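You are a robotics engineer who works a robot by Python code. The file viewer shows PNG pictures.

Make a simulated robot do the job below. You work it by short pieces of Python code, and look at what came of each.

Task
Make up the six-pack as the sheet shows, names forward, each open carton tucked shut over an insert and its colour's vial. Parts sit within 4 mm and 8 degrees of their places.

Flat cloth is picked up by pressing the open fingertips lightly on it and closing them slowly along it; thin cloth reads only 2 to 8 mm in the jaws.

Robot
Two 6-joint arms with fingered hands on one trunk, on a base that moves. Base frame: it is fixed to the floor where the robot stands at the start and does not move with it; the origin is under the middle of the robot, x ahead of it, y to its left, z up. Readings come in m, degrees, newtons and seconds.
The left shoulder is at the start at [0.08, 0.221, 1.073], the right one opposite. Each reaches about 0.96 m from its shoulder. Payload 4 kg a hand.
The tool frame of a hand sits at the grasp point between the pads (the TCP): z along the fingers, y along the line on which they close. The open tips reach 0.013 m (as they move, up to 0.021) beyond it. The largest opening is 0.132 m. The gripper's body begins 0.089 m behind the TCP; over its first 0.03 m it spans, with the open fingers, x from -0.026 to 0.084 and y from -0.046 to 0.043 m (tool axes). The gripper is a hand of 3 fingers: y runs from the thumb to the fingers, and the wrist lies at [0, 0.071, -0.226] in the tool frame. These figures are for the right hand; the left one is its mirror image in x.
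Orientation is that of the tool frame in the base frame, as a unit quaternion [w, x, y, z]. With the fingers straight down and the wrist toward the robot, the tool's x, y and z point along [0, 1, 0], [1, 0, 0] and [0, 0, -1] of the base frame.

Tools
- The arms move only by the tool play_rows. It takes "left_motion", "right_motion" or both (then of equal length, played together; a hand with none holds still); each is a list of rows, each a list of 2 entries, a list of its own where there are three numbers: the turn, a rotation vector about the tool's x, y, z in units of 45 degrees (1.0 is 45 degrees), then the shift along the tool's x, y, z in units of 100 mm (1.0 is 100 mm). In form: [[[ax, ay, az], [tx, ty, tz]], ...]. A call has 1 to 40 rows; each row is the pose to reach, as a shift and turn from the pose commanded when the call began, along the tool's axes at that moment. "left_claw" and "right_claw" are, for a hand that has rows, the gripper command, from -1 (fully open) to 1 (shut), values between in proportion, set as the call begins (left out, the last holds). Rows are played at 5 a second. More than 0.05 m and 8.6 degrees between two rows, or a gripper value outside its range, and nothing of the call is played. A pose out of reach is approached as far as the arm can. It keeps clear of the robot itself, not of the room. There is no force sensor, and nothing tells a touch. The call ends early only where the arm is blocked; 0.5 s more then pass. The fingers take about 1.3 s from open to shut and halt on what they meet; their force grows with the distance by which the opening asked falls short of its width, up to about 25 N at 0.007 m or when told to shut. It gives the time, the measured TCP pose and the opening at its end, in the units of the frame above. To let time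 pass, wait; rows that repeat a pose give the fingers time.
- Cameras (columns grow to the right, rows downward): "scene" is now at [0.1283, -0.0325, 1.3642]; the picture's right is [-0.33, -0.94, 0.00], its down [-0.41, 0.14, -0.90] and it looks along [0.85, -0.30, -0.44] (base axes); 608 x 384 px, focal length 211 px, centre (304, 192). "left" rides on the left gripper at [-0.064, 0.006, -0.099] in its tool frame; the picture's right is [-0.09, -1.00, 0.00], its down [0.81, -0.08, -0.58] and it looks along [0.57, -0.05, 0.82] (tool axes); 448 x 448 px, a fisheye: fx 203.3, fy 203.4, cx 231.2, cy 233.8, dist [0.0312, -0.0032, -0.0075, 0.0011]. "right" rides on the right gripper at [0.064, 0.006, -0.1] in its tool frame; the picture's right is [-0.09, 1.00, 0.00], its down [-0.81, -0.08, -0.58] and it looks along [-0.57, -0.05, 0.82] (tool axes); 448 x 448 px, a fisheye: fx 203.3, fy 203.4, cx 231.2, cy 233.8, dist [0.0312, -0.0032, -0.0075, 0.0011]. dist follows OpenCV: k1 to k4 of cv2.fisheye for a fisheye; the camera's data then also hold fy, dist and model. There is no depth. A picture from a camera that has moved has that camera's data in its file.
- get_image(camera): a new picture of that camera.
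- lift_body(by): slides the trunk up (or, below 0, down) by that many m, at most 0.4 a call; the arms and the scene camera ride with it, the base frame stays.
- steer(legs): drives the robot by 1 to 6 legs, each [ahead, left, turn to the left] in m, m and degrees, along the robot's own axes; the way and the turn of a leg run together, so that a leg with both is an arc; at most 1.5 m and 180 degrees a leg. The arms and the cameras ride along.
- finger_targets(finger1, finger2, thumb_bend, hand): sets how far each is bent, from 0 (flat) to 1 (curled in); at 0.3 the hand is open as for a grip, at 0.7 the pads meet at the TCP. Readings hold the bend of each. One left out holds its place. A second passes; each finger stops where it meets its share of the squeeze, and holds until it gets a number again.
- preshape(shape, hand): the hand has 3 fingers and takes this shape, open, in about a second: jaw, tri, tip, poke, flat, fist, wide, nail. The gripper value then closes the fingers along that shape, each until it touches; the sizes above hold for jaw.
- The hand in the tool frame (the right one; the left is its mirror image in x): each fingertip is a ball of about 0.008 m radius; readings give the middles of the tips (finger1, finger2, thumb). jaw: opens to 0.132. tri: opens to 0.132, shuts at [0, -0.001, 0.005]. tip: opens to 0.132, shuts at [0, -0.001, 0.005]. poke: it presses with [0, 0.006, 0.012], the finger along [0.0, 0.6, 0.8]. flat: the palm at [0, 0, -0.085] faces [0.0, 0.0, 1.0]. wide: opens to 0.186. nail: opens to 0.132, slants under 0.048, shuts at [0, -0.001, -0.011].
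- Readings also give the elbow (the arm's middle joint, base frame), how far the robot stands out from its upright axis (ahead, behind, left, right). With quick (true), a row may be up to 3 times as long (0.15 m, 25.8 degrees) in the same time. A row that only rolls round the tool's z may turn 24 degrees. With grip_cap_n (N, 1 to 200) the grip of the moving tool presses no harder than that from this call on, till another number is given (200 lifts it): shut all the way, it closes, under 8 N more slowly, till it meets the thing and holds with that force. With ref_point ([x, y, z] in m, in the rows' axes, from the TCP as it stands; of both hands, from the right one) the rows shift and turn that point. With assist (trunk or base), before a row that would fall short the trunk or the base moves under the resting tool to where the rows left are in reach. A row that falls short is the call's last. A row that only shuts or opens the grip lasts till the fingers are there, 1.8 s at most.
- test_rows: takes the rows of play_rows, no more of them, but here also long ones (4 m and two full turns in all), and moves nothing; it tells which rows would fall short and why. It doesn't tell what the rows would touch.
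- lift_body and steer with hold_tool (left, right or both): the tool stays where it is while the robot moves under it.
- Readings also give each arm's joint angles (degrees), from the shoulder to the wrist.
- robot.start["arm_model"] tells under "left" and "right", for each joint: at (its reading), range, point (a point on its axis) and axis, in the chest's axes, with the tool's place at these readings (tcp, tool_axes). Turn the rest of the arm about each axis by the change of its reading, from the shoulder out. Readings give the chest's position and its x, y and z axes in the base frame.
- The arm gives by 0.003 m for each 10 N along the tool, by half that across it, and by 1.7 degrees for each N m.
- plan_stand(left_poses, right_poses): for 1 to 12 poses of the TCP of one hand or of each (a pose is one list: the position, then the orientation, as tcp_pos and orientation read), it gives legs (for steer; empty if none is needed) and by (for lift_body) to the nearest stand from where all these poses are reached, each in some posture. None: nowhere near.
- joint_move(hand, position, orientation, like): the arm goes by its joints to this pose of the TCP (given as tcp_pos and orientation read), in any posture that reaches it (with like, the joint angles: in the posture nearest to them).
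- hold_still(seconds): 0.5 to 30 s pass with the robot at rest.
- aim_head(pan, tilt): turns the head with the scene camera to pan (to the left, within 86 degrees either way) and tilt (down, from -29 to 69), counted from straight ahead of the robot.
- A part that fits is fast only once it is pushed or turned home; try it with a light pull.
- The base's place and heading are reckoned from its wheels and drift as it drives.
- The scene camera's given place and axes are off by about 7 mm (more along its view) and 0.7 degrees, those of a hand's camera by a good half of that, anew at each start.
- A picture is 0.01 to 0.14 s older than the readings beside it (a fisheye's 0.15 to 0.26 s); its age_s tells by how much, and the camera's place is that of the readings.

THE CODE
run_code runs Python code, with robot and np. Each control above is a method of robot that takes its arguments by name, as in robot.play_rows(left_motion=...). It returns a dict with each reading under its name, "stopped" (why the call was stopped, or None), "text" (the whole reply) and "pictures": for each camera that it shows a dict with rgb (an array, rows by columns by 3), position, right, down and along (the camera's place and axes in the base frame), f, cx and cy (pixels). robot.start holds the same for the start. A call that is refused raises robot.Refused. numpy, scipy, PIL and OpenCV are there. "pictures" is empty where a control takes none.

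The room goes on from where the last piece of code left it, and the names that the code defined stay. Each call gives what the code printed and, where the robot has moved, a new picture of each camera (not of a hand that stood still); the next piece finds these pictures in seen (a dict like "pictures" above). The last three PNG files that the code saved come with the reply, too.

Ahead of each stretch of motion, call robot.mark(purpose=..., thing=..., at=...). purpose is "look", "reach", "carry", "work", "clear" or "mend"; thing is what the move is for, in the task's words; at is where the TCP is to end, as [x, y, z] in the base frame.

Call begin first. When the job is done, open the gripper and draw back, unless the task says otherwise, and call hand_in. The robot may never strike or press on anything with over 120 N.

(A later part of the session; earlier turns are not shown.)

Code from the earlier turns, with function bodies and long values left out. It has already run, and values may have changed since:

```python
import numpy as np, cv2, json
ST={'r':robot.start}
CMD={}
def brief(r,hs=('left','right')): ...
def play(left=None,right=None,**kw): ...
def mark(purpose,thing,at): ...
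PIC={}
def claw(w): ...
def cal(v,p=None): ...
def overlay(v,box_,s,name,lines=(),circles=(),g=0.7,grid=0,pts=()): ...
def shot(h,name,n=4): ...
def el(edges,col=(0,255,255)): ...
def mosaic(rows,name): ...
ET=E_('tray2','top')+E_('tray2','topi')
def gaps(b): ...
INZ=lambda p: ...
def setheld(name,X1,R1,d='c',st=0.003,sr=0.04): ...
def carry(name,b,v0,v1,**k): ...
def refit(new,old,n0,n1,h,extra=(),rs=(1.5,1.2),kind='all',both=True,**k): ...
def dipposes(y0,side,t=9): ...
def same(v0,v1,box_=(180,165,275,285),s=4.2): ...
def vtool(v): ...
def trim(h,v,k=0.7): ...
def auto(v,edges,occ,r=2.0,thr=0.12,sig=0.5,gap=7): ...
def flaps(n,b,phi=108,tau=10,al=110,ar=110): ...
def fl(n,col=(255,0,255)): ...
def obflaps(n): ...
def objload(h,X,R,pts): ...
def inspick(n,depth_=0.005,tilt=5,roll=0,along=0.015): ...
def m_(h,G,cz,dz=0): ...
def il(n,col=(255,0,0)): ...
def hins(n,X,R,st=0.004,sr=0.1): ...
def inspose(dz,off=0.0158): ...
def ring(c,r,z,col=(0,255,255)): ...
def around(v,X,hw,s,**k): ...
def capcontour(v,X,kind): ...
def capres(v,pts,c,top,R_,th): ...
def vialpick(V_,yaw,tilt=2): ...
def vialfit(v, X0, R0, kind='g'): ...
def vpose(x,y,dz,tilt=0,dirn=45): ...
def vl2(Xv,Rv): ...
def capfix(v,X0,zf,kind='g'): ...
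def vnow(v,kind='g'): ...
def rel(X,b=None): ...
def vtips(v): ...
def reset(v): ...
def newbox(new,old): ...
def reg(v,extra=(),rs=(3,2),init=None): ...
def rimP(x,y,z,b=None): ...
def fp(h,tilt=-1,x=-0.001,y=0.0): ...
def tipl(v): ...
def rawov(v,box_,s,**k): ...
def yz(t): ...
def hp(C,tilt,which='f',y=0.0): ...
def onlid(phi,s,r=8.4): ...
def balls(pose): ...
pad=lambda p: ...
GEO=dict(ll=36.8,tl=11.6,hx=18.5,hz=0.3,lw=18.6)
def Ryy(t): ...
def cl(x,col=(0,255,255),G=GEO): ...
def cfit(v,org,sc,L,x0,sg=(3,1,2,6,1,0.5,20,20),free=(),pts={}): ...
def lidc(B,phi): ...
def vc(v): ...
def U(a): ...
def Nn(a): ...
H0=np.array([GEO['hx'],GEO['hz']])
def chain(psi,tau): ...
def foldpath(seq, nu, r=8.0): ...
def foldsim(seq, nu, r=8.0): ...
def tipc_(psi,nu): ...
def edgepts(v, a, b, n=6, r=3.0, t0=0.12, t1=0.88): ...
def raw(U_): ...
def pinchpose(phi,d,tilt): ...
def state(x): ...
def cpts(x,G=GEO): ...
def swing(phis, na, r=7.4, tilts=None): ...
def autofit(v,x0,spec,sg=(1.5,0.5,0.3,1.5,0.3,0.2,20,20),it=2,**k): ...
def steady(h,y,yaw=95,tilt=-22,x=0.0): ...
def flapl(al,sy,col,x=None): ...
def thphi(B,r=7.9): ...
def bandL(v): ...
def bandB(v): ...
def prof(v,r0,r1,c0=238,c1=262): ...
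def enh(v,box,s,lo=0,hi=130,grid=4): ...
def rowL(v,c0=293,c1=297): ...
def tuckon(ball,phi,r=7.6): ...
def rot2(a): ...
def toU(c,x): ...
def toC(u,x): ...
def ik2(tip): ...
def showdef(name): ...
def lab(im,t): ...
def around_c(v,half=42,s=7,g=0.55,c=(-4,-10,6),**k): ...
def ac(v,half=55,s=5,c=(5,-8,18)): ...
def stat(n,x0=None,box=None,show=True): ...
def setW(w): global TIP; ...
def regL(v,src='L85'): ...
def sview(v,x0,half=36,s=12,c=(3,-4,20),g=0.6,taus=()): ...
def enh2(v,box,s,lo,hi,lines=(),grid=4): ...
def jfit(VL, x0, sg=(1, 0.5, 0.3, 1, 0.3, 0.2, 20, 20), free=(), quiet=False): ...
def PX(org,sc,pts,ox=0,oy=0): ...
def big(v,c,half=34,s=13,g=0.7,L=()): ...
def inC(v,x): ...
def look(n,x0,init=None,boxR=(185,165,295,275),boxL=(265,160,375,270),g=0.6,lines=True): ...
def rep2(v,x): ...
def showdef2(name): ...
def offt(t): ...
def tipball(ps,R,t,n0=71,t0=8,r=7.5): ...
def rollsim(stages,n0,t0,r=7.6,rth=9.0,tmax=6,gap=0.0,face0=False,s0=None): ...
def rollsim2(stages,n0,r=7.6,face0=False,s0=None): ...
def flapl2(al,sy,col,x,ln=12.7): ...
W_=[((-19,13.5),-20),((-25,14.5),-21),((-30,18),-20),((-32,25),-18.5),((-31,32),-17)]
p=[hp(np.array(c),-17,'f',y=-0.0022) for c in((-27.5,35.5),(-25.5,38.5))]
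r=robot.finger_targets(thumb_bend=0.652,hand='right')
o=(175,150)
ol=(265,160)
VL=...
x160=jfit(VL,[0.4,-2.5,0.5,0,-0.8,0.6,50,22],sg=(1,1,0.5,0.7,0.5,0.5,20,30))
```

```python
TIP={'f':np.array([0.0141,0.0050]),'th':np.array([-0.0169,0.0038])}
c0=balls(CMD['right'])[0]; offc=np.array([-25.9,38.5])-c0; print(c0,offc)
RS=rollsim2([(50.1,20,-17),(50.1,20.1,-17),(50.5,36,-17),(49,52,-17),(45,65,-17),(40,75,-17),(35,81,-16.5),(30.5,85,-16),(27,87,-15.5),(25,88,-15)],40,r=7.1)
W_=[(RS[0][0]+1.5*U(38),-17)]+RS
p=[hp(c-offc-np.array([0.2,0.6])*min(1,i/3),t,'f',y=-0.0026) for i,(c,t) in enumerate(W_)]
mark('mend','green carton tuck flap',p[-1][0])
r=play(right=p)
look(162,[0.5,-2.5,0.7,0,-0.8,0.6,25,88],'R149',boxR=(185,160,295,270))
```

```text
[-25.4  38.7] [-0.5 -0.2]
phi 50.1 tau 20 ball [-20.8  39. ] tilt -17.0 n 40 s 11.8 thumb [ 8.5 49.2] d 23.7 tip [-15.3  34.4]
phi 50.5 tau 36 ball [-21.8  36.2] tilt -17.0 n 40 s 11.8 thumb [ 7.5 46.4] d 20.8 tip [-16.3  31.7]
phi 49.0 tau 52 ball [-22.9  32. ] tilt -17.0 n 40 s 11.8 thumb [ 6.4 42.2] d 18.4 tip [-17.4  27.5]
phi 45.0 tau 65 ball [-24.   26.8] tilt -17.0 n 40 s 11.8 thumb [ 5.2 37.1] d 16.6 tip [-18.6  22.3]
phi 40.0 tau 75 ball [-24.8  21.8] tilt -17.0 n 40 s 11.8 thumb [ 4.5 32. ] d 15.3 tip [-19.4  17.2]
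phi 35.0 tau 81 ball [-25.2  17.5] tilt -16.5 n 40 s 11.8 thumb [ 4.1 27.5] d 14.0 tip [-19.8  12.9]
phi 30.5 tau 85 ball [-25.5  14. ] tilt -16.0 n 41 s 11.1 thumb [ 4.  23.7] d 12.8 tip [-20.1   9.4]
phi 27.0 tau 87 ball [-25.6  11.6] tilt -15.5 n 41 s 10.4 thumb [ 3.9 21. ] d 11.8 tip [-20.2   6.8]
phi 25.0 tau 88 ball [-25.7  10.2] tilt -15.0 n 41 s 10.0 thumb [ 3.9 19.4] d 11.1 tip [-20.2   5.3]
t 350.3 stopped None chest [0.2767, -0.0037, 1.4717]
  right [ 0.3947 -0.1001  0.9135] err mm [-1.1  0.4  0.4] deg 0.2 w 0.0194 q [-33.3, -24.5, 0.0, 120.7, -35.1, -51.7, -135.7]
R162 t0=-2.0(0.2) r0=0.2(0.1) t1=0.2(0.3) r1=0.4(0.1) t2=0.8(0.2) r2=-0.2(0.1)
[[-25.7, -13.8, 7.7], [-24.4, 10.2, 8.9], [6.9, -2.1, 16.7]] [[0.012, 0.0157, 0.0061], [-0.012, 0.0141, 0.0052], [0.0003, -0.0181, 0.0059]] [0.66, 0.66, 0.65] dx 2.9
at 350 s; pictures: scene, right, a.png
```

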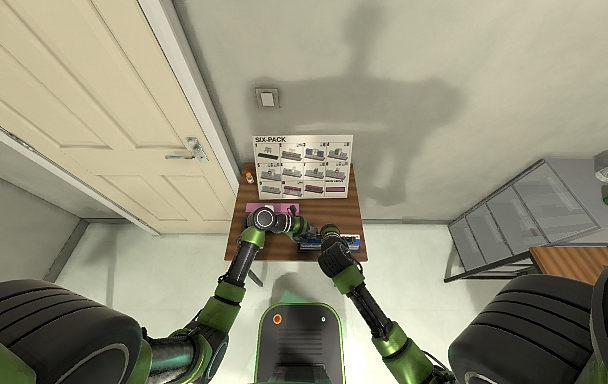

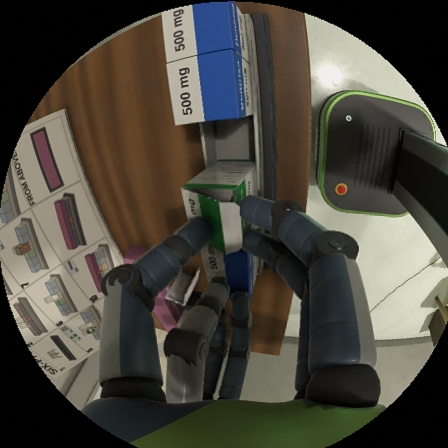

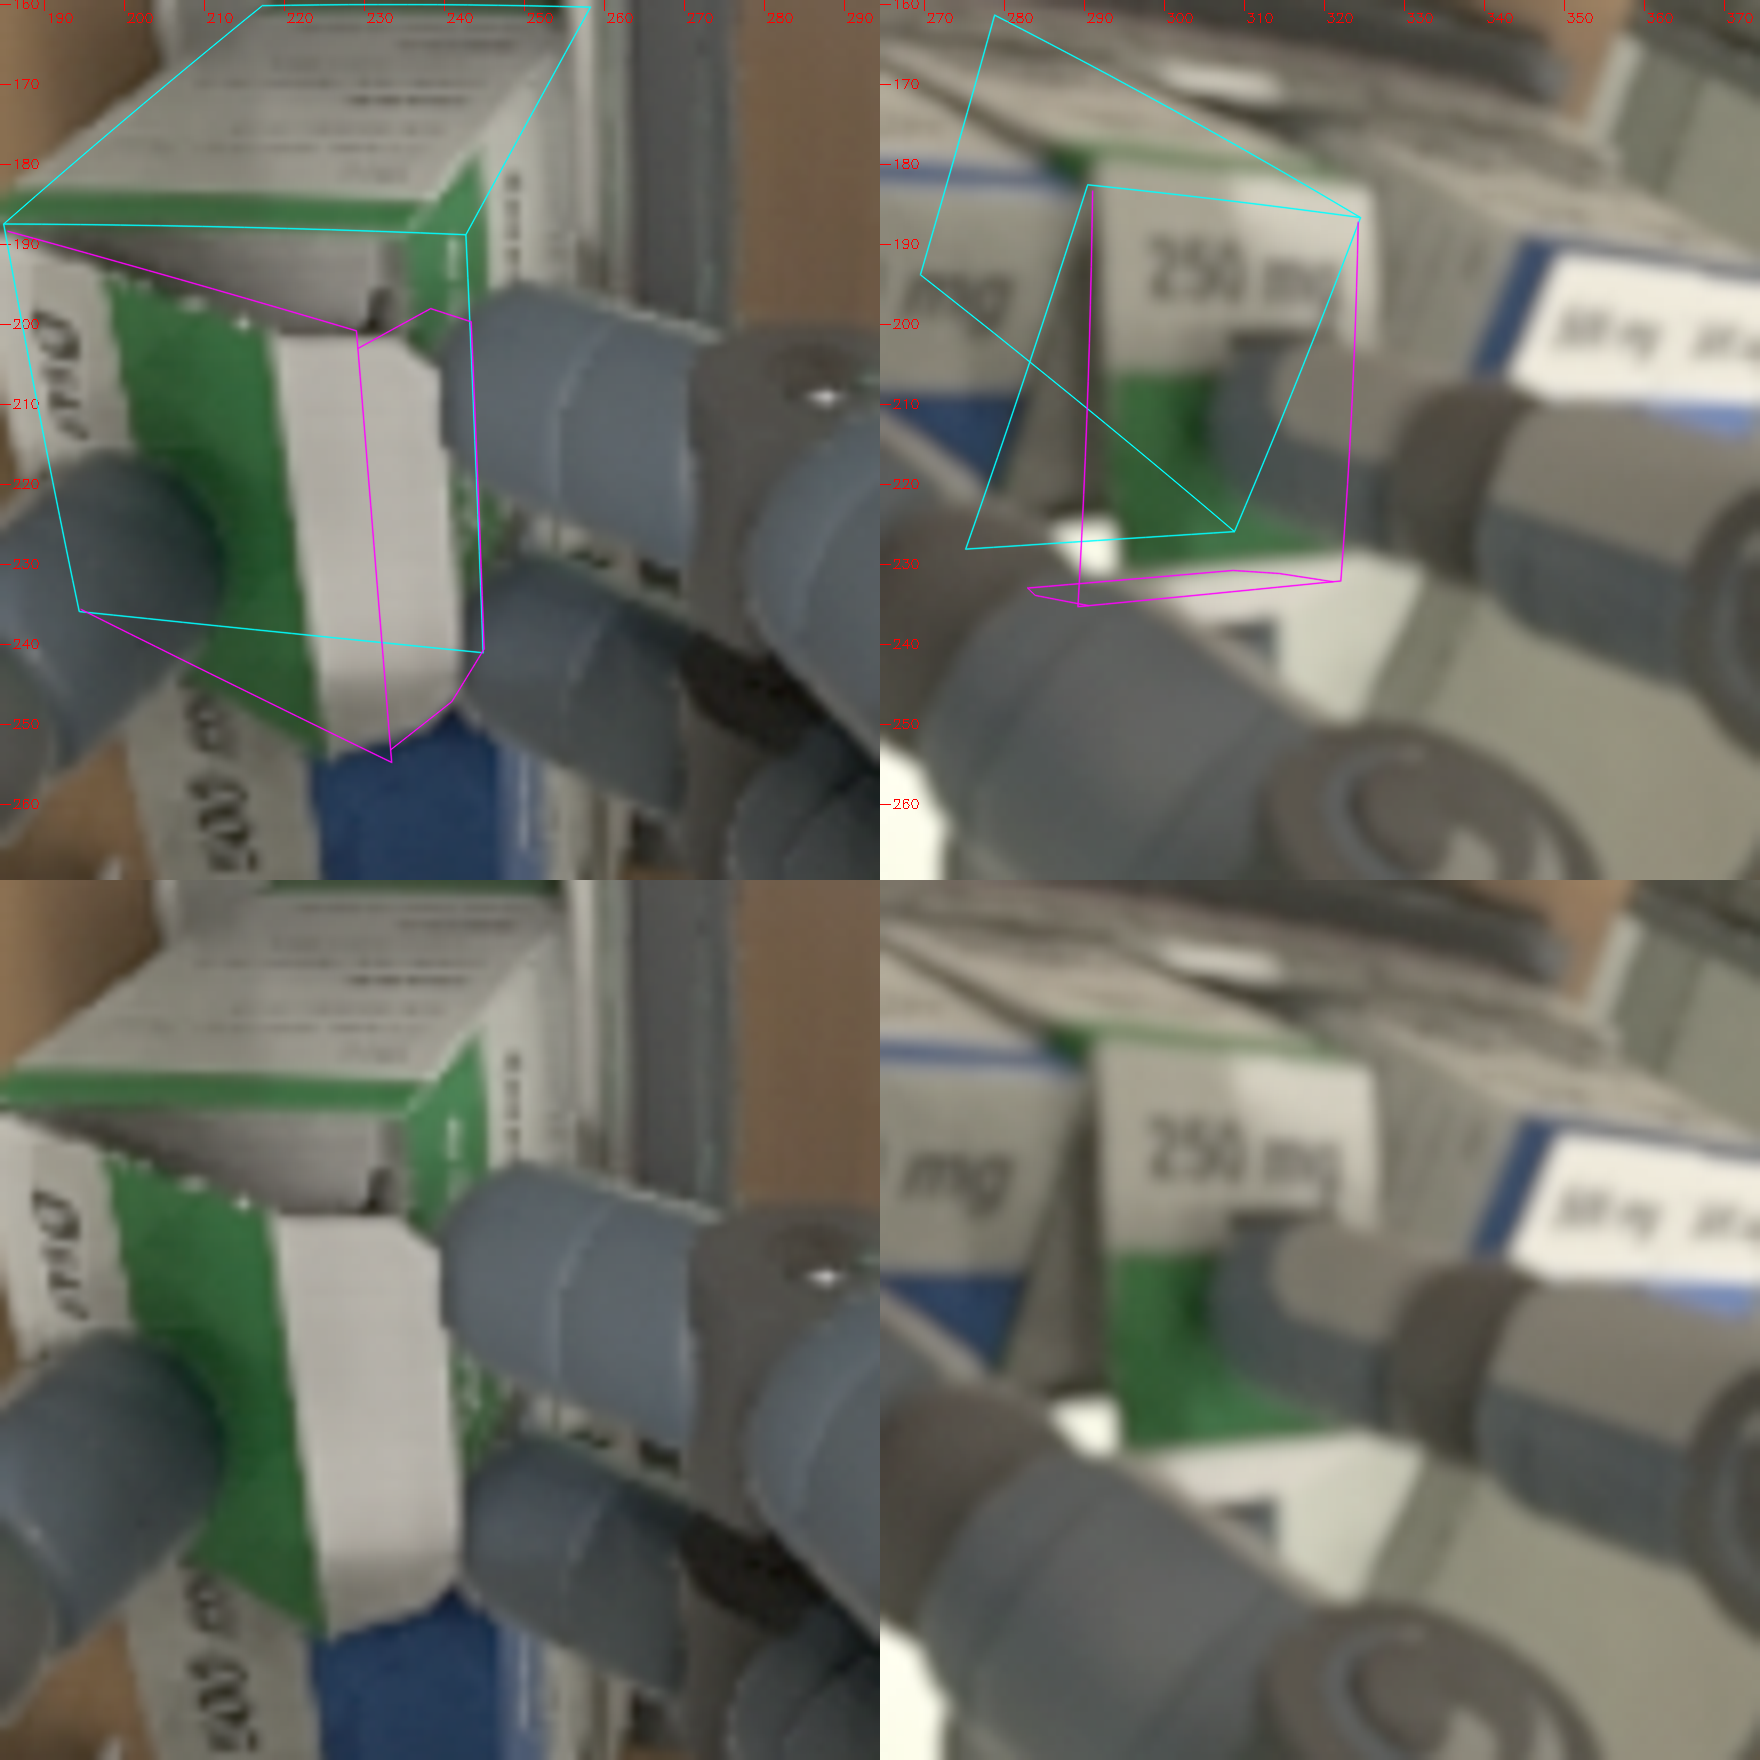

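```python
o=(185,160); ol=(265,160)
VL={'R162':{'BRT-FRT':PX(o,8,[(20,222),(200,226),(390,231)]),'eL-eR':PX(o,8,[(277,350),(300,540),(328,740)]),'tL-tR':PX(o,8,[(441,390),(452,530),(461,680)]),'hR-eR':PX(o,8,[(30,245),(150,287),(260,328)]),'FRT-FLT':PX(o,8,[(407,245),(410,320)]),'nR-mR':PX(o,8,[(300,335),(380,334)]),'hL-eL':PX(o,8,[(210,685),(310,748)]),'FRT-FRB':PX(o,8,[(430,205),(470,160)])},
    'L162':{'eL-eR':PX(ol,8,[(1190,567),(1260,560),(1330,553)],880),'hL-eL':PX(ol,8,[(1098,210),(1110,400),(1118,510)],880),'hR-hL':PX(ol,8,[(1130,168),(1330,186)],880),'hR-eR':PX(ol,8,[(1372,220),(1378,320)],880)}}
x162=jfit(VL,[3,-2.5,0.7,2.5,-0.8,0.6,27,60],sg=(1,1,0.7,1,0.5,0.5,20,30)); rep2('R162',x162)
L=cl(x162)
mosaic([[overlay('R162',(170,160,280,270),8,None,lines=L,g=0.6,circles=vc('R162')),overlay('L162',(265,160,375,270),8,None,g=0.6,lines=L)]],'a.png')
print(balls(CMD['right']))
```

```text
dx=3.9(0.2) dy=-3.1(0.2) dz=1.4(0.3) pitch=4.1(0.8) yaw=0.1(0.3) roll=0.3(0.4) phi=25.4(0.7) tau=68.4(2.4) {'R162:nR-mR': [-0.9, 1.6], 'L162:hR-hL': [-1.2, -0.5]}
balls [[-29.9, -10.7, 4.3], [-28.8, 13.3, 5.5], [1.9, 1.2, 15.5]] E [-14.7  16.1] tip [-23.4   8.1] psi 10.5 tipdist [np.float64(7.5), np.float64(6.0)] along/normal [[19.1, 1.7], [17.5, 1.8]] thumb n 6.6
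[array([-25.4,   9.8]), array([ 4.2, 19. ])]
at 350 s; pictures: a.png
```

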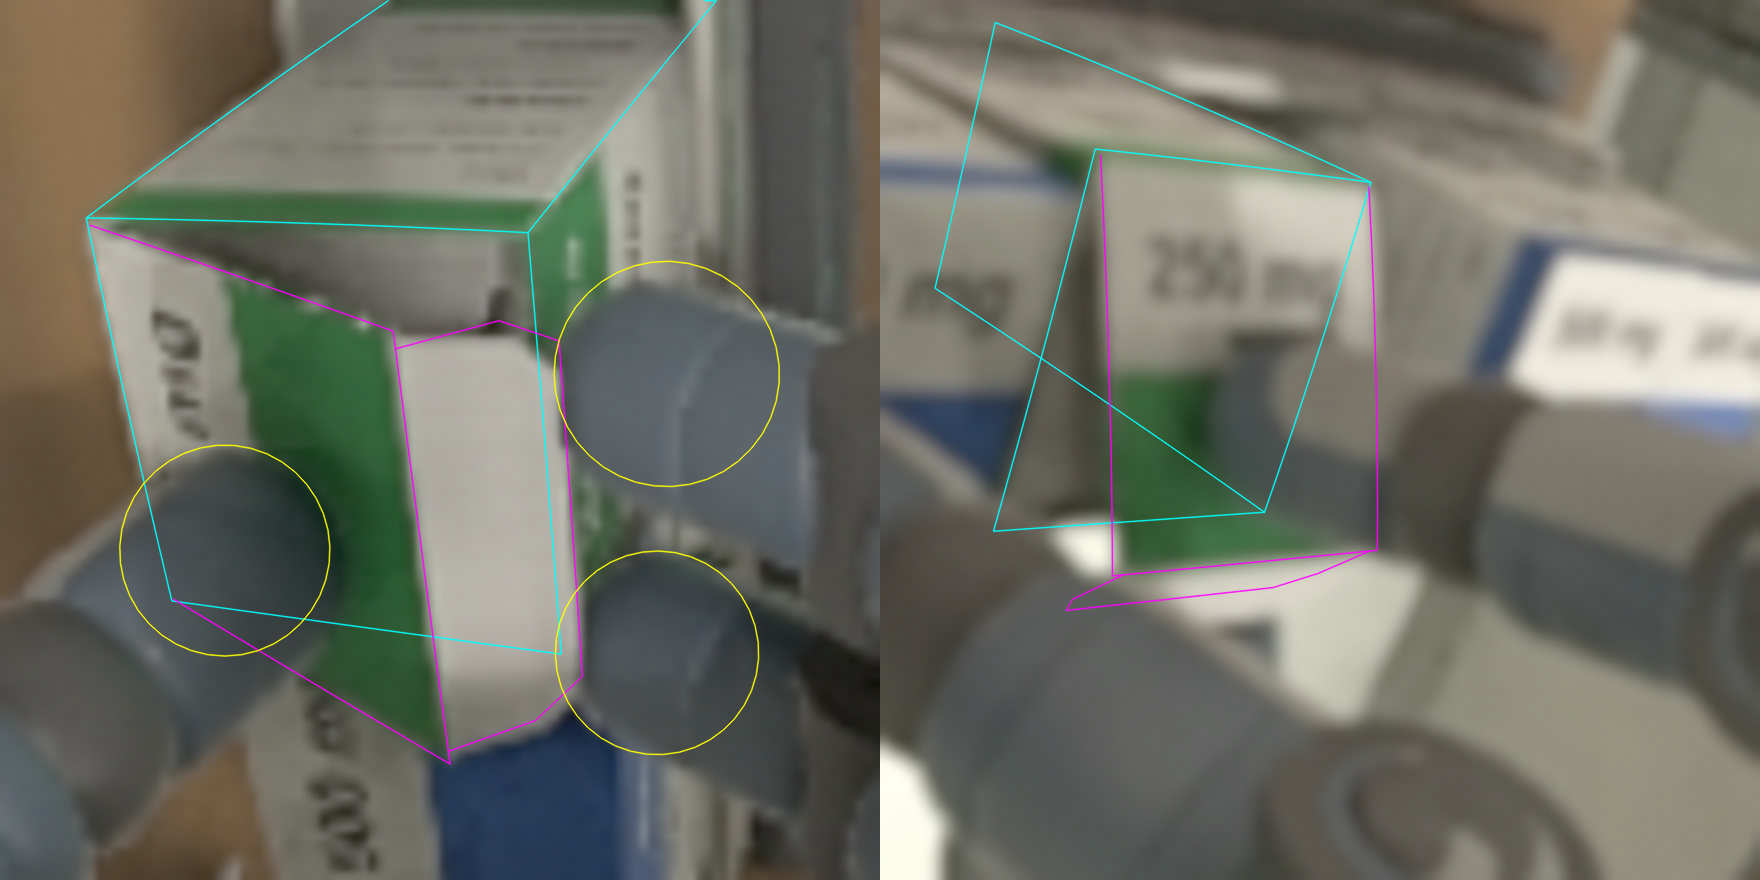

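```python
W_=[((-28.5,11),-21),((-33,14),-25),((-35.5,21),-22),((-35,29),-16),((-31.5,36),-9),((-26,40.5),-2),((-21,42),5)]
p=[hp(np.array(c),t,'f',y=-0.0028) for c,t in W_]
for q in p:
    f,t=balls(q); print(f,t,round(thphi(t,8.7),1),end='; ')
mark('mend','green carton tuck flap',p[-1][0])
r=play(right=p)
look(163,[0.6,-2.5,0.7,0,-0.8,0.6,49,28],'R146',boxR=(185,150,295,260))
```

```text
[-28.5  11. ] [-0.  23.2] 33.9; [-33.  14.] [-5.4 28.2] 35.7; [-35.5  21. ] [-7.2 33.7] 40.5; [-35.  29.] [-5.5 38.7] 46.9; [-31.5  36. ] [-1.1 42. ] 53.9; [-26.   40.5] [ 4.9 42.8] 61.0; [-21.  42.] [10.  40.5] 65.8; t 352.4 stopped None chest [0.2793, -0.0043, 1.4709]
  right [ 0.4017 -0.1025  0.9418] err mm [-0.6 -1.7  1.3] deg 0.4 w 0.0187 q [-24.3, -12.0, 0.0, 121.1, -14.0, -77.1, -156.3]
R163 t0=-1.6(0.3) r0=-0.1(0.1) t1=-0.2(0.3) r1=-0.4(0.1) t2=0.2(0.2) r2=-0.3(0.1)
[[-20.1, -14.2, 42.6], [-19.6, 9.8, 43.0], [11.3, -2.0, 41.2]] [[0.012, 0.0144, 0.0055], [-0.012, 0.0141, 0.0052], [-0.0005, -0.0169, 0.0045]] [0.66, 0.66, 0.65] dx -1.22
at 352 s; pictures: scene, right, a.png
```

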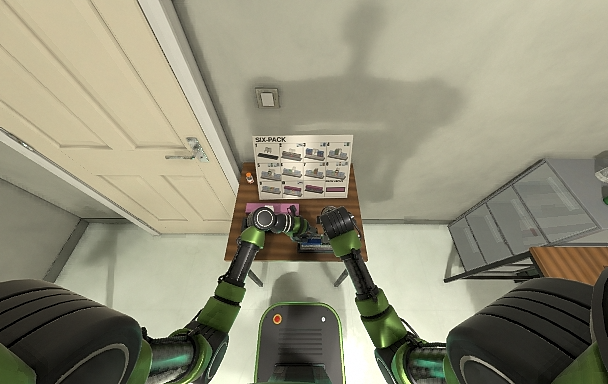

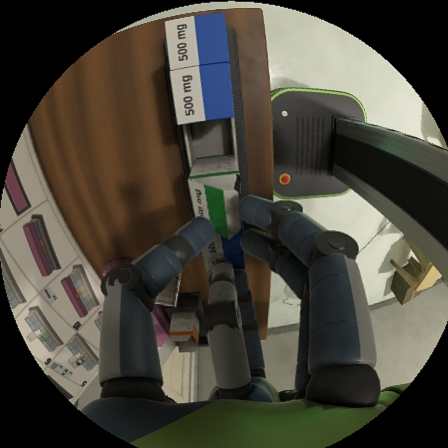

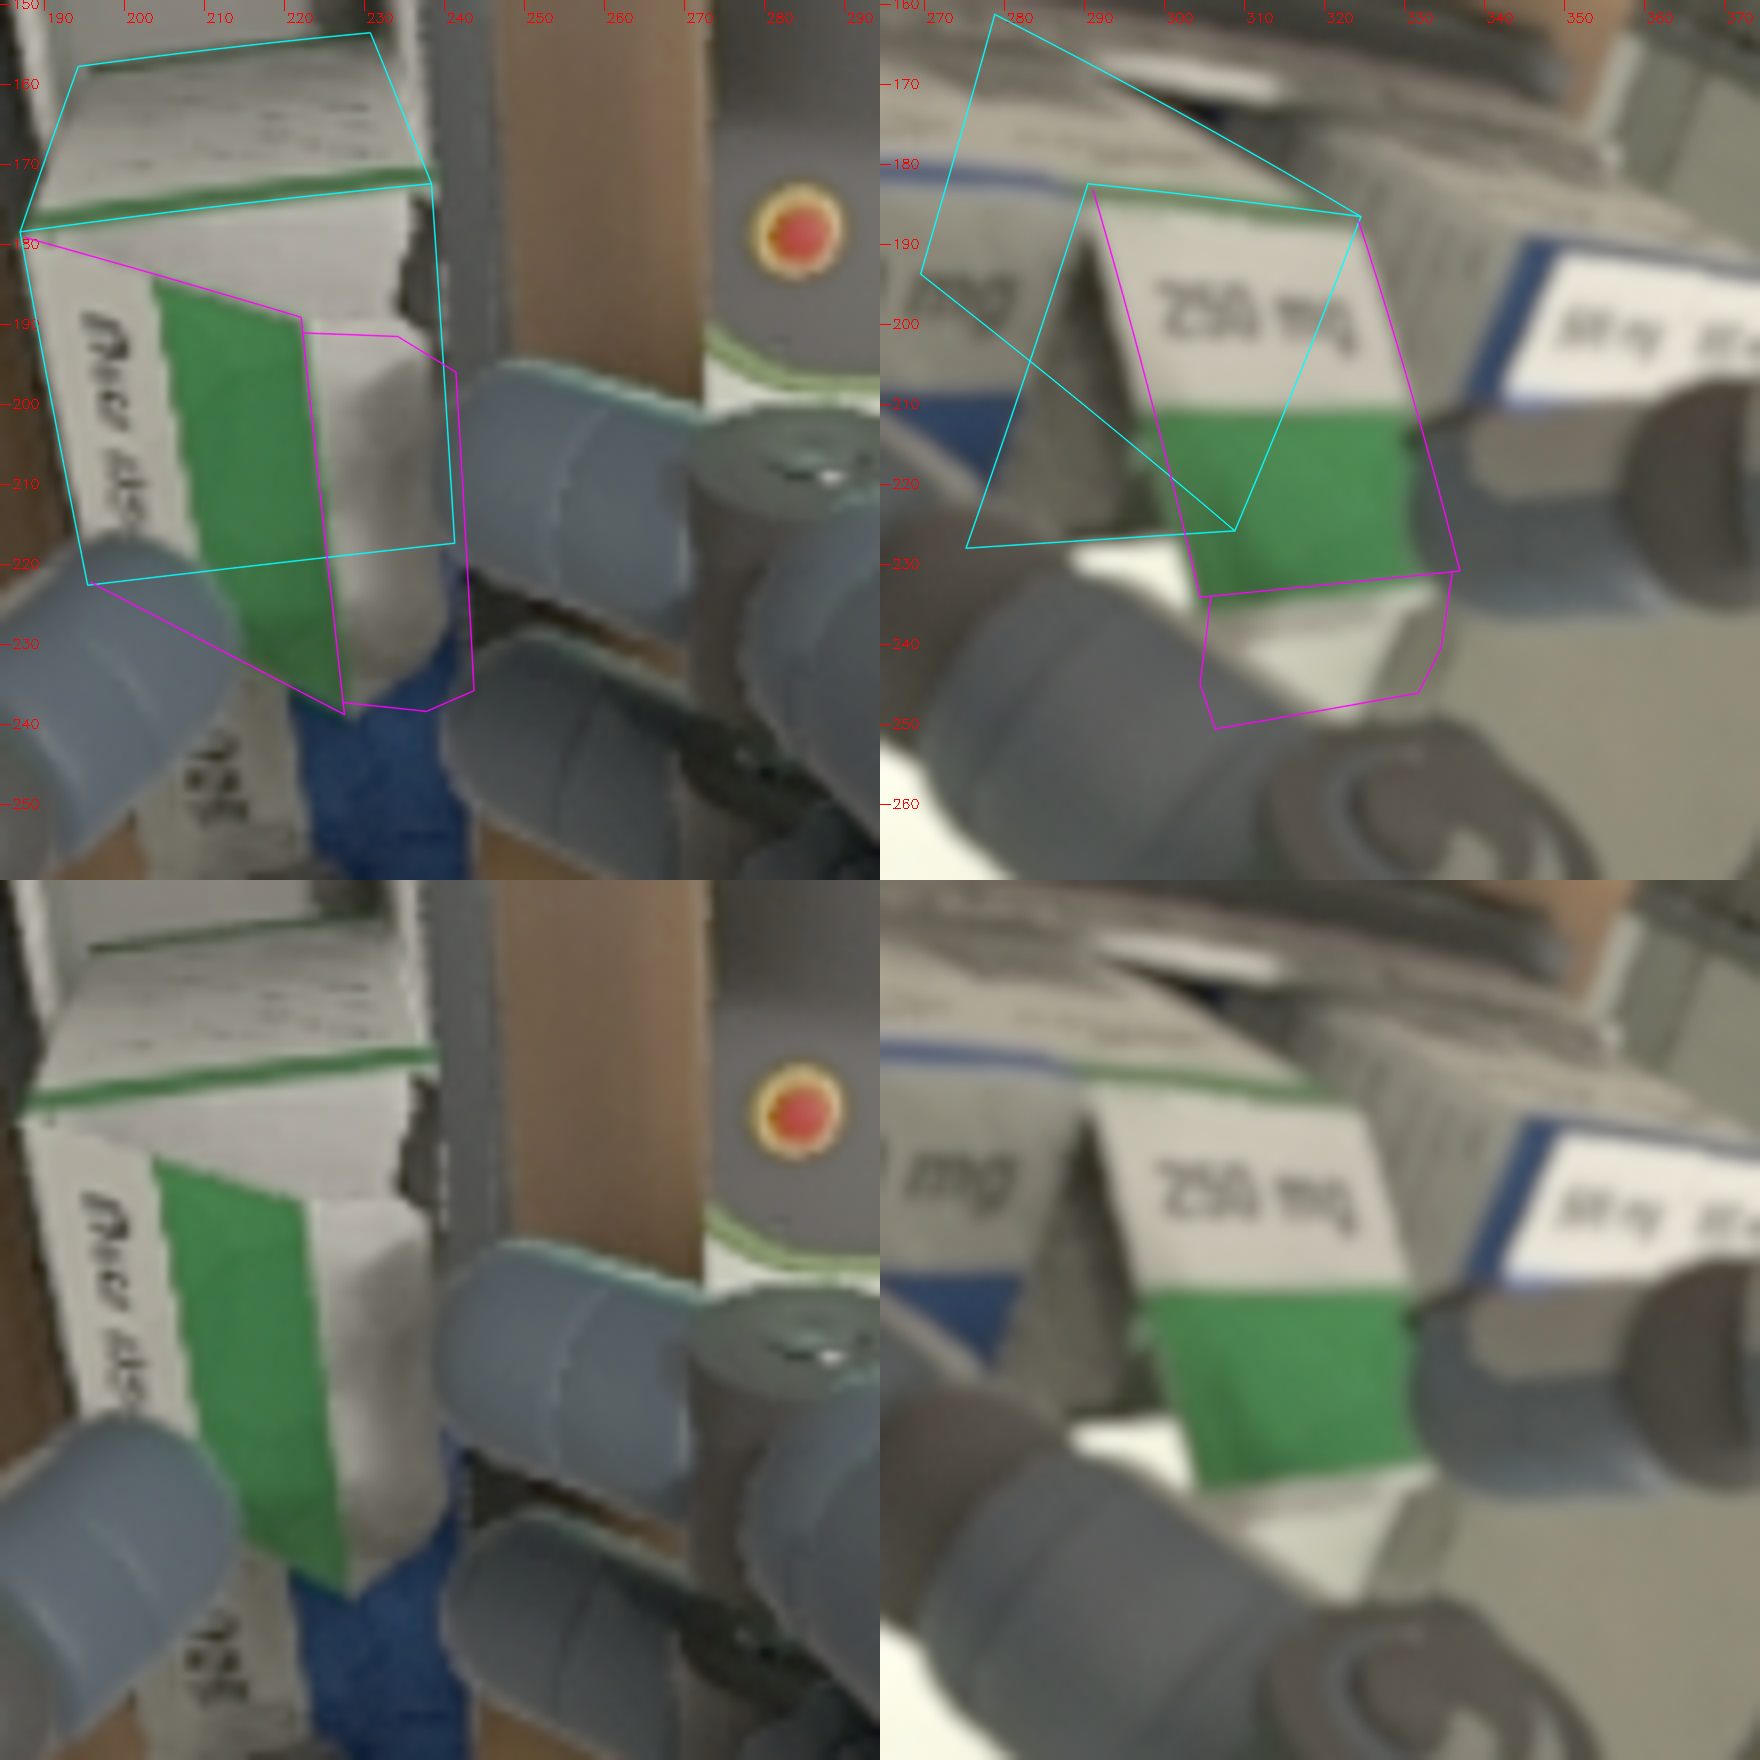

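```python
o=(185,150); ol=(265,160)
shot('left','L163b',n=8); reg('L163b',init='L125',rs=(3,2,1.5)); print(rel(cal('L163b')['position']),rel(cal('L125')['position']))
VL={'R163':{'BRT-FRT':PX(o,8,[(60,232),(240,210),(420,187)]),'hR-hL':PX(o,8,[(32,290),(55,410),(72,510)]),'eL-eR':PX(o,8,[(306,335),(327,520),(350,700)]),'tL-tR':PX(o,8,[(436,380),(447,570),(449,620)]),'hR-eR':PX(o,8,[(70,253),(180,287),(290,318)]),'hL-eL':PX(o,8,[(260,672),(335,712)]),'FRT-FLT':PX(o,8,[(438,210),(443,310)]),'nL-mL':PX(o,8,[(370,703),(410,678)])},
    'L163b':{'eL-eR':PX(ol,8,[(1215,612),(1310,601),(1410,588)],880),'hL-eL':PX(ol,8,[(1103,250),(1147,420),(1192,590)],880),'hR-hL':PX(ol,8,[(1130,207),(1330,228)],880),'hR-eR':PX(ol,8,[(1372,260),(1408,390)],880)}}
x163=jfit(VL,[0.4,-2.5,0.5,0,-0.8,0.6,48,70],sg=(1,1,0.5,0.7,0.5,0.5,20,30)); rep2('R163',x163)
L=cl(x163)
mosaic([[overlay('R163',(180,150,290,260),8,None,lines=L+el(ET),g=0.6,circles=vc('R163')),overlay('L163b',(265,160,375,270),8,None,g=0.6,lines=L+el(ET))]],'a.png')
print(balls(CMD['right'])); brief(ST['r'],['left'])
```

```text
L163b t0=0.1(0.3) r0=0.2(0.1) t1=-0.1(0.3) r1=-0.1(0.1) t2=0.6(0.3) r2=-0.1(0.1)
[ 54.9 111.7 106.1] [ 56.  111.7 104.8]
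dx=-0.1(0.2) dy=-2.2(0.2) dz=1.6(0.3) pitch=-0.9(0.8) yaw=-0.2(0.4) roll=0.4(0.4) phi=49.5(0.9) tau=85.8(1.8) {'R163:hR-hL': [0.8, 0.8, 1.3], 'L163b:eL-eR': [1.3, 1.2, 1.0], 'L163b:hR-hL': [-1.1, -1.1]}
balls [[-19.2, -11.9, 41.3], [-18.9, 12.1, 41.5], [12.0, 0.6, 39.4]] E [-5.4 28.3] tip [-14.9  21.3] psi 32.2 tipdist [np.float64(20.4), np.float64(20.6)] along/normal [[3.5, 18.7], [3.1, 18.6]] thumb n 20.4
[array([-21.,  42.]), array([10. , 40.5])]
t 352.4 stopped None chest [0.2793, -0.0043, 1.4709]
  left [ 0.4071 -0.0303  0.9122] err mm [-2.  -0.6  4.3] deg 0.2 w 0.0071 q [-17.7, -8.2, 0.0, 104.5, 58.4, -73.3, 106.7]
at 352 s; pictures: a.png
```

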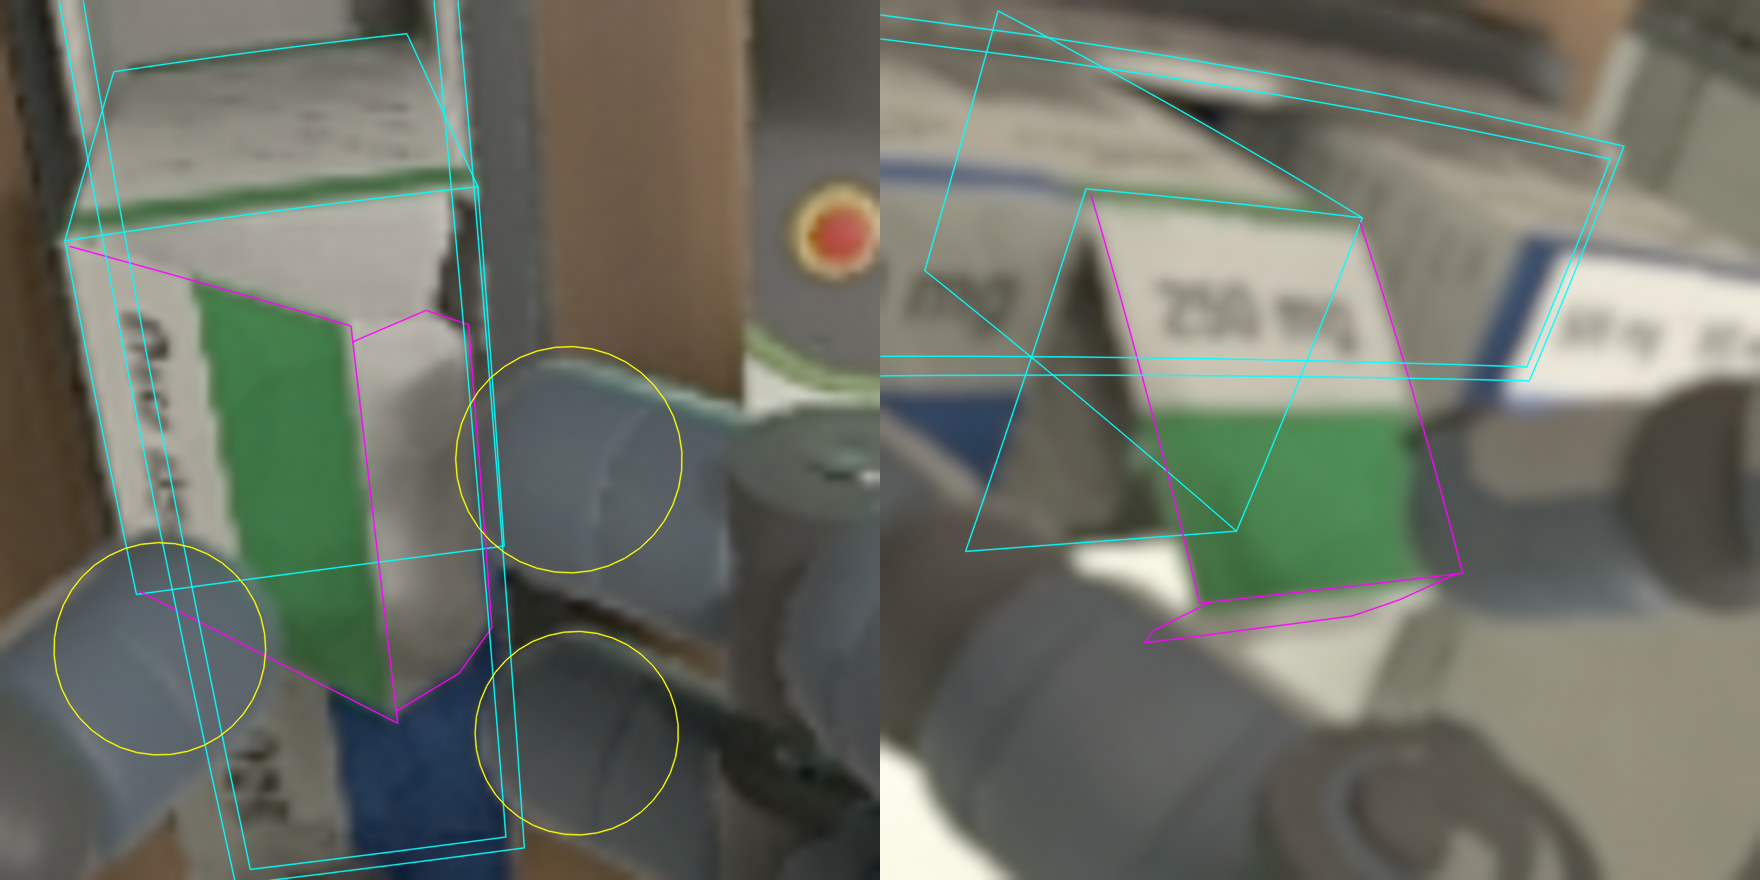

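```python
import linecache,re
ks=sorted([int(k[4:]) for k in linecache.cache if re.fullmatch(r'code\d+',k)])
SRC={k:''.join(linecache.cache['code%d'%k][2]) for k in ks}
for nm in ['rimP','rel','hp','balls','thphi','tuckon','rollsim2','state','cpts','cl','look','jfit','rep2','steady','play','U','Nn','setW','PX']:
    try:
        print('#',nm); showdef2(nm)
    except Exception as e: print(nm,'ERR',e)
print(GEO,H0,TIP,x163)
```

```text
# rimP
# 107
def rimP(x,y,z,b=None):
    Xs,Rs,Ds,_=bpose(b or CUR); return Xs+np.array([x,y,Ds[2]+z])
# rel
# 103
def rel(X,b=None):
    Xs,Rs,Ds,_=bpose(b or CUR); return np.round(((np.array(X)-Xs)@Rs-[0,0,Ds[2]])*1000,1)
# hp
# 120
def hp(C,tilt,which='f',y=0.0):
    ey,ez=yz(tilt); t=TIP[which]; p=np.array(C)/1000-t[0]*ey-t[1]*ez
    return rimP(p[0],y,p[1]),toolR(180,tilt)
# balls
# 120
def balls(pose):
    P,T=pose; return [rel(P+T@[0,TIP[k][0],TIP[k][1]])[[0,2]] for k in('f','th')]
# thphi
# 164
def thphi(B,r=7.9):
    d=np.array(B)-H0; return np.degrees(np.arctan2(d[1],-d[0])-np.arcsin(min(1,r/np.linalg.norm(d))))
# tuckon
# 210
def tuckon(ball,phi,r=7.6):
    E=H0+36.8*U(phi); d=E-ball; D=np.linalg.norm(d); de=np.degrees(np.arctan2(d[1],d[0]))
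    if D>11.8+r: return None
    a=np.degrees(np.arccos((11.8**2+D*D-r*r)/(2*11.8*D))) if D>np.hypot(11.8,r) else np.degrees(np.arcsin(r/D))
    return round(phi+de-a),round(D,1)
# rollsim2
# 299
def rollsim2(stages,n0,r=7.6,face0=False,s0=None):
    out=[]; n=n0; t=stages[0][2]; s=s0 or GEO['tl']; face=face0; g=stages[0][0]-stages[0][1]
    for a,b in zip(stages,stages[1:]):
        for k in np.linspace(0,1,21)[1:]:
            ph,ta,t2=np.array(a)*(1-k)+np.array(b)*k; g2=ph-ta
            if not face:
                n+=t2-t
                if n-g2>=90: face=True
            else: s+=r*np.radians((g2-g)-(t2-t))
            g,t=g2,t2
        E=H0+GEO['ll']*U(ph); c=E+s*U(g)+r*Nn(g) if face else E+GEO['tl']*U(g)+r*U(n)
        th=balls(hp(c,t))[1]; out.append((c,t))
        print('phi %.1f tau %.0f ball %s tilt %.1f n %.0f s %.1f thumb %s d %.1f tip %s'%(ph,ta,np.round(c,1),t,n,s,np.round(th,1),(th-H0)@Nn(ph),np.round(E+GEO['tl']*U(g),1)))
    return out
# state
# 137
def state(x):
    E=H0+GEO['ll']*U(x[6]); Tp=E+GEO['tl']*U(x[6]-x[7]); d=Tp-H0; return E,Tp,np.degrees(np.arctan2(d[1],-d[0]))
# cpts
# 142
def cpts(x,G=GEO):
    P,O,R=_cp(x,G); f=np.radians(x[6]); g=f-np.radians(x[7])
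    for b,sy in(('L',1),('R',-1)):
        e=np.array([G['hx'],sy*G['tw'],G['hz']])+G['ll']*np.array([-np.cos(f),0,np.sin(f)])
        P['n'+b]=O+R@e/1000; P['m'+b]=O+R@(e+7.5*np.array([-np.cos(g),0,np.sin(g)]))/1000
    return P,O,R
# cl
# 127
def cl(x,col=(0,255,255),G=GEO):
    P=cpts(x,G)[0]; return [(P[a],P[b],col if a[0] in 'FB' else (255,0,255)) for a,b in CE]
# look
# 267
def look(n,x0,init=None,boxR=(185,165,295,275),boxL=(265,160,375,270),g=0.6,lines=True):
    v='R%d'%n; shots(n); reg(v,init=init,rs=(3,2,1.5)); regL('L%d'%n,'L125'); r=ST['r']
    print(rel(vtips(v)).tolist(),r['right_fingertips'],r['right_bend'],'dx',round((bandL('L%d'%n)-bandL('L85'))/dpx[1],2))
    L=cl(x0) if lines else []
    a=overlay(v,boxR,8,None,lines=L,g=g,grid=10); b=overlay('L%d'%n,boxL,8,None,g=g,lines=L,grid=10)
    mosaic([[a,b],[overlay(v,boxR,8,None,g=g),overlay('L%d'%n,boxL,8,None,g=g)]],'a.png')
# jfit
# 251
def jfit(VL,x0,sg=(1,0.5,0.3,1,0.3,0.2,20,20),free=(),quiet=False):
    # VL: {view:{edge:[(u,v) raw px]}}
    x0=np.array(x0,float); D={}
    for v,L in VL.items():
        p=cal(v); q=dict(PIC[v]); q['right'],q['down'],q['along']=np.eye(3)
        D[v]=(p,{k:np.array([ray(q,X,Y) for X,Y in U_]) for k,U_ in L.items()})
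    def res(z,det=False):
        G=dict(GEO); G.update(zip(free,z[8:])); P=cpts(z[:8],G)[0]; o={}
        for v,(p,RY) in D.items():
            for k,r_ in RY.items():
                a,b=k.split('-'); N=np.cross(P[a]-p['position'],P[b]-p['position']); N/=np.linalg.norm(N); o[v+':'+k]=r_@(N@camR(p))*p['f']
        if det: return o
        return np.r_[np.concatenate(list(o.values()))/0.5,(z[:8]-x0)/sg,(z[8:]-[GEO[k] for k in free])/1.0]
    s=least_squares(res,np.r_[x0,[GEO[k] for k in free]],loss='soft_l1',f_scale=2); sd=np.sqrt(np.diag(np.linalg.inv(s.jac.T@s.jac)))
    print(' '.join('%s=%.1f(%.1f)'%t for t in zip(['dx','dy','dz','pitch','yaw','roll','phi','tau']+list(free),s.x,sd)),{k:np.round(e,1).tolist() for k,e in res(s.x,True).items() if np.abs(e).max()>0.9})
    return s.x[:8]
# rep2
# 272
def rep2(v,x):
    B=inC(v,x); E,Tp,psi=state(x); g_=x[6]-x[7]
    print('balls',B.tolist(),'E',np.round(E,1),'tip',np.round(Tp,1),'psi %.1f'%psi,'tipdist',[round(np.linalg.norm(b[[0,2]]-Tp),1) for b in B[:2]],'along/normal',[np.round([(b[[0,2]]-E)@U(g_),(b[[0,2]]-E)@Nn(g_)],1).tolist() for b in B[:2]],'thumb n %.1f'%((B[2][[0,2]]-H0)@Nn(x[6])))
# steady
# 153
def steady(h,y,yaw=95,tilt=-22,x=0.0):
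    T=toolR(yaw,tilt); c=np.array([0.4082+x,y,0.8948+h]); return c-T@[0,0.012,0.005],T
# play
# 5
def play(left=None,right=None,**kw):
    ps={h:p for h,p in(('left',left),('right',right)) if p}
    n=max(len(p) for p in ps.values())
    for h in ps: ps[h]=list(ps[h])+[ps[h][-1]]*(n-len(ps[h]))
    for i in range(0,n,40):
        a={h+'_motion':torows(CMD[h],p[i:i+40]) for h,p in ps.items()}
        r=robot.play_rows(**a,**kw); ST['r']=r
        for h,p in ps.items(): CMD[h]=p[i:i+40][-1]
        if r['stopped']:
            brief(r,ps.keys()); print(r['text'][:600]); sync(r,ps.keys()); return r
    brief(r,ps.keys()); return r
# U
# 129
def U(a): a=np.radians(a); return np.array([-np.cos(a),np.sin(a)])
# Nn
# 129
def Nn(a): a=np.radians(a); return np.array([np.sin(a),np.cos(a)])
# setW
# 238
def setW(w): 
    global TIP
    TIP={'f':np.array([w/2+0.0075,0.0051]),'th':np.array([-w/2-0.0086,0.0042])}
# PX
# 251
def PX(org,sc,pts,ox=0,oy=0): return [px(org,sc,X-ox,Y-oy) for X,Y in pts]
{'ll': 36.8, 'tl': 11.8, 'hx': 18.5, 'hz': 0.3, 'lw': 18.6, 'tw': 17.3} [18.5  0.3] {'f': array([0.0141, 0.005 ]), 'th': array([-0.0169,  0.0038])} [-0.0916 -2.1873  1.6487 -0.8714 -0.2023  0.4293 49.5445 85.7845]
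at 352 s; pictures: none, as the robot has not moved
```

```python
L=cl(x163)
mosaic([[overlay('R163',(180,150,290,260),8,None,g=0.6),overlay('L163b',(265,160,375,270),8,None,g=0.6)]],'a.png')
from PIL import Image
Image.fromarray(PIC['R163']['rgb']).resize((896,896),Image.LANCZOS).save('b.png')
Image.fromarray(PIC['L163b']['rgb']).resize((896,896),Image.LANCZOS).save('c.png')
```

```text
at 352 s; pictures: a.png, b.png, c.png
```

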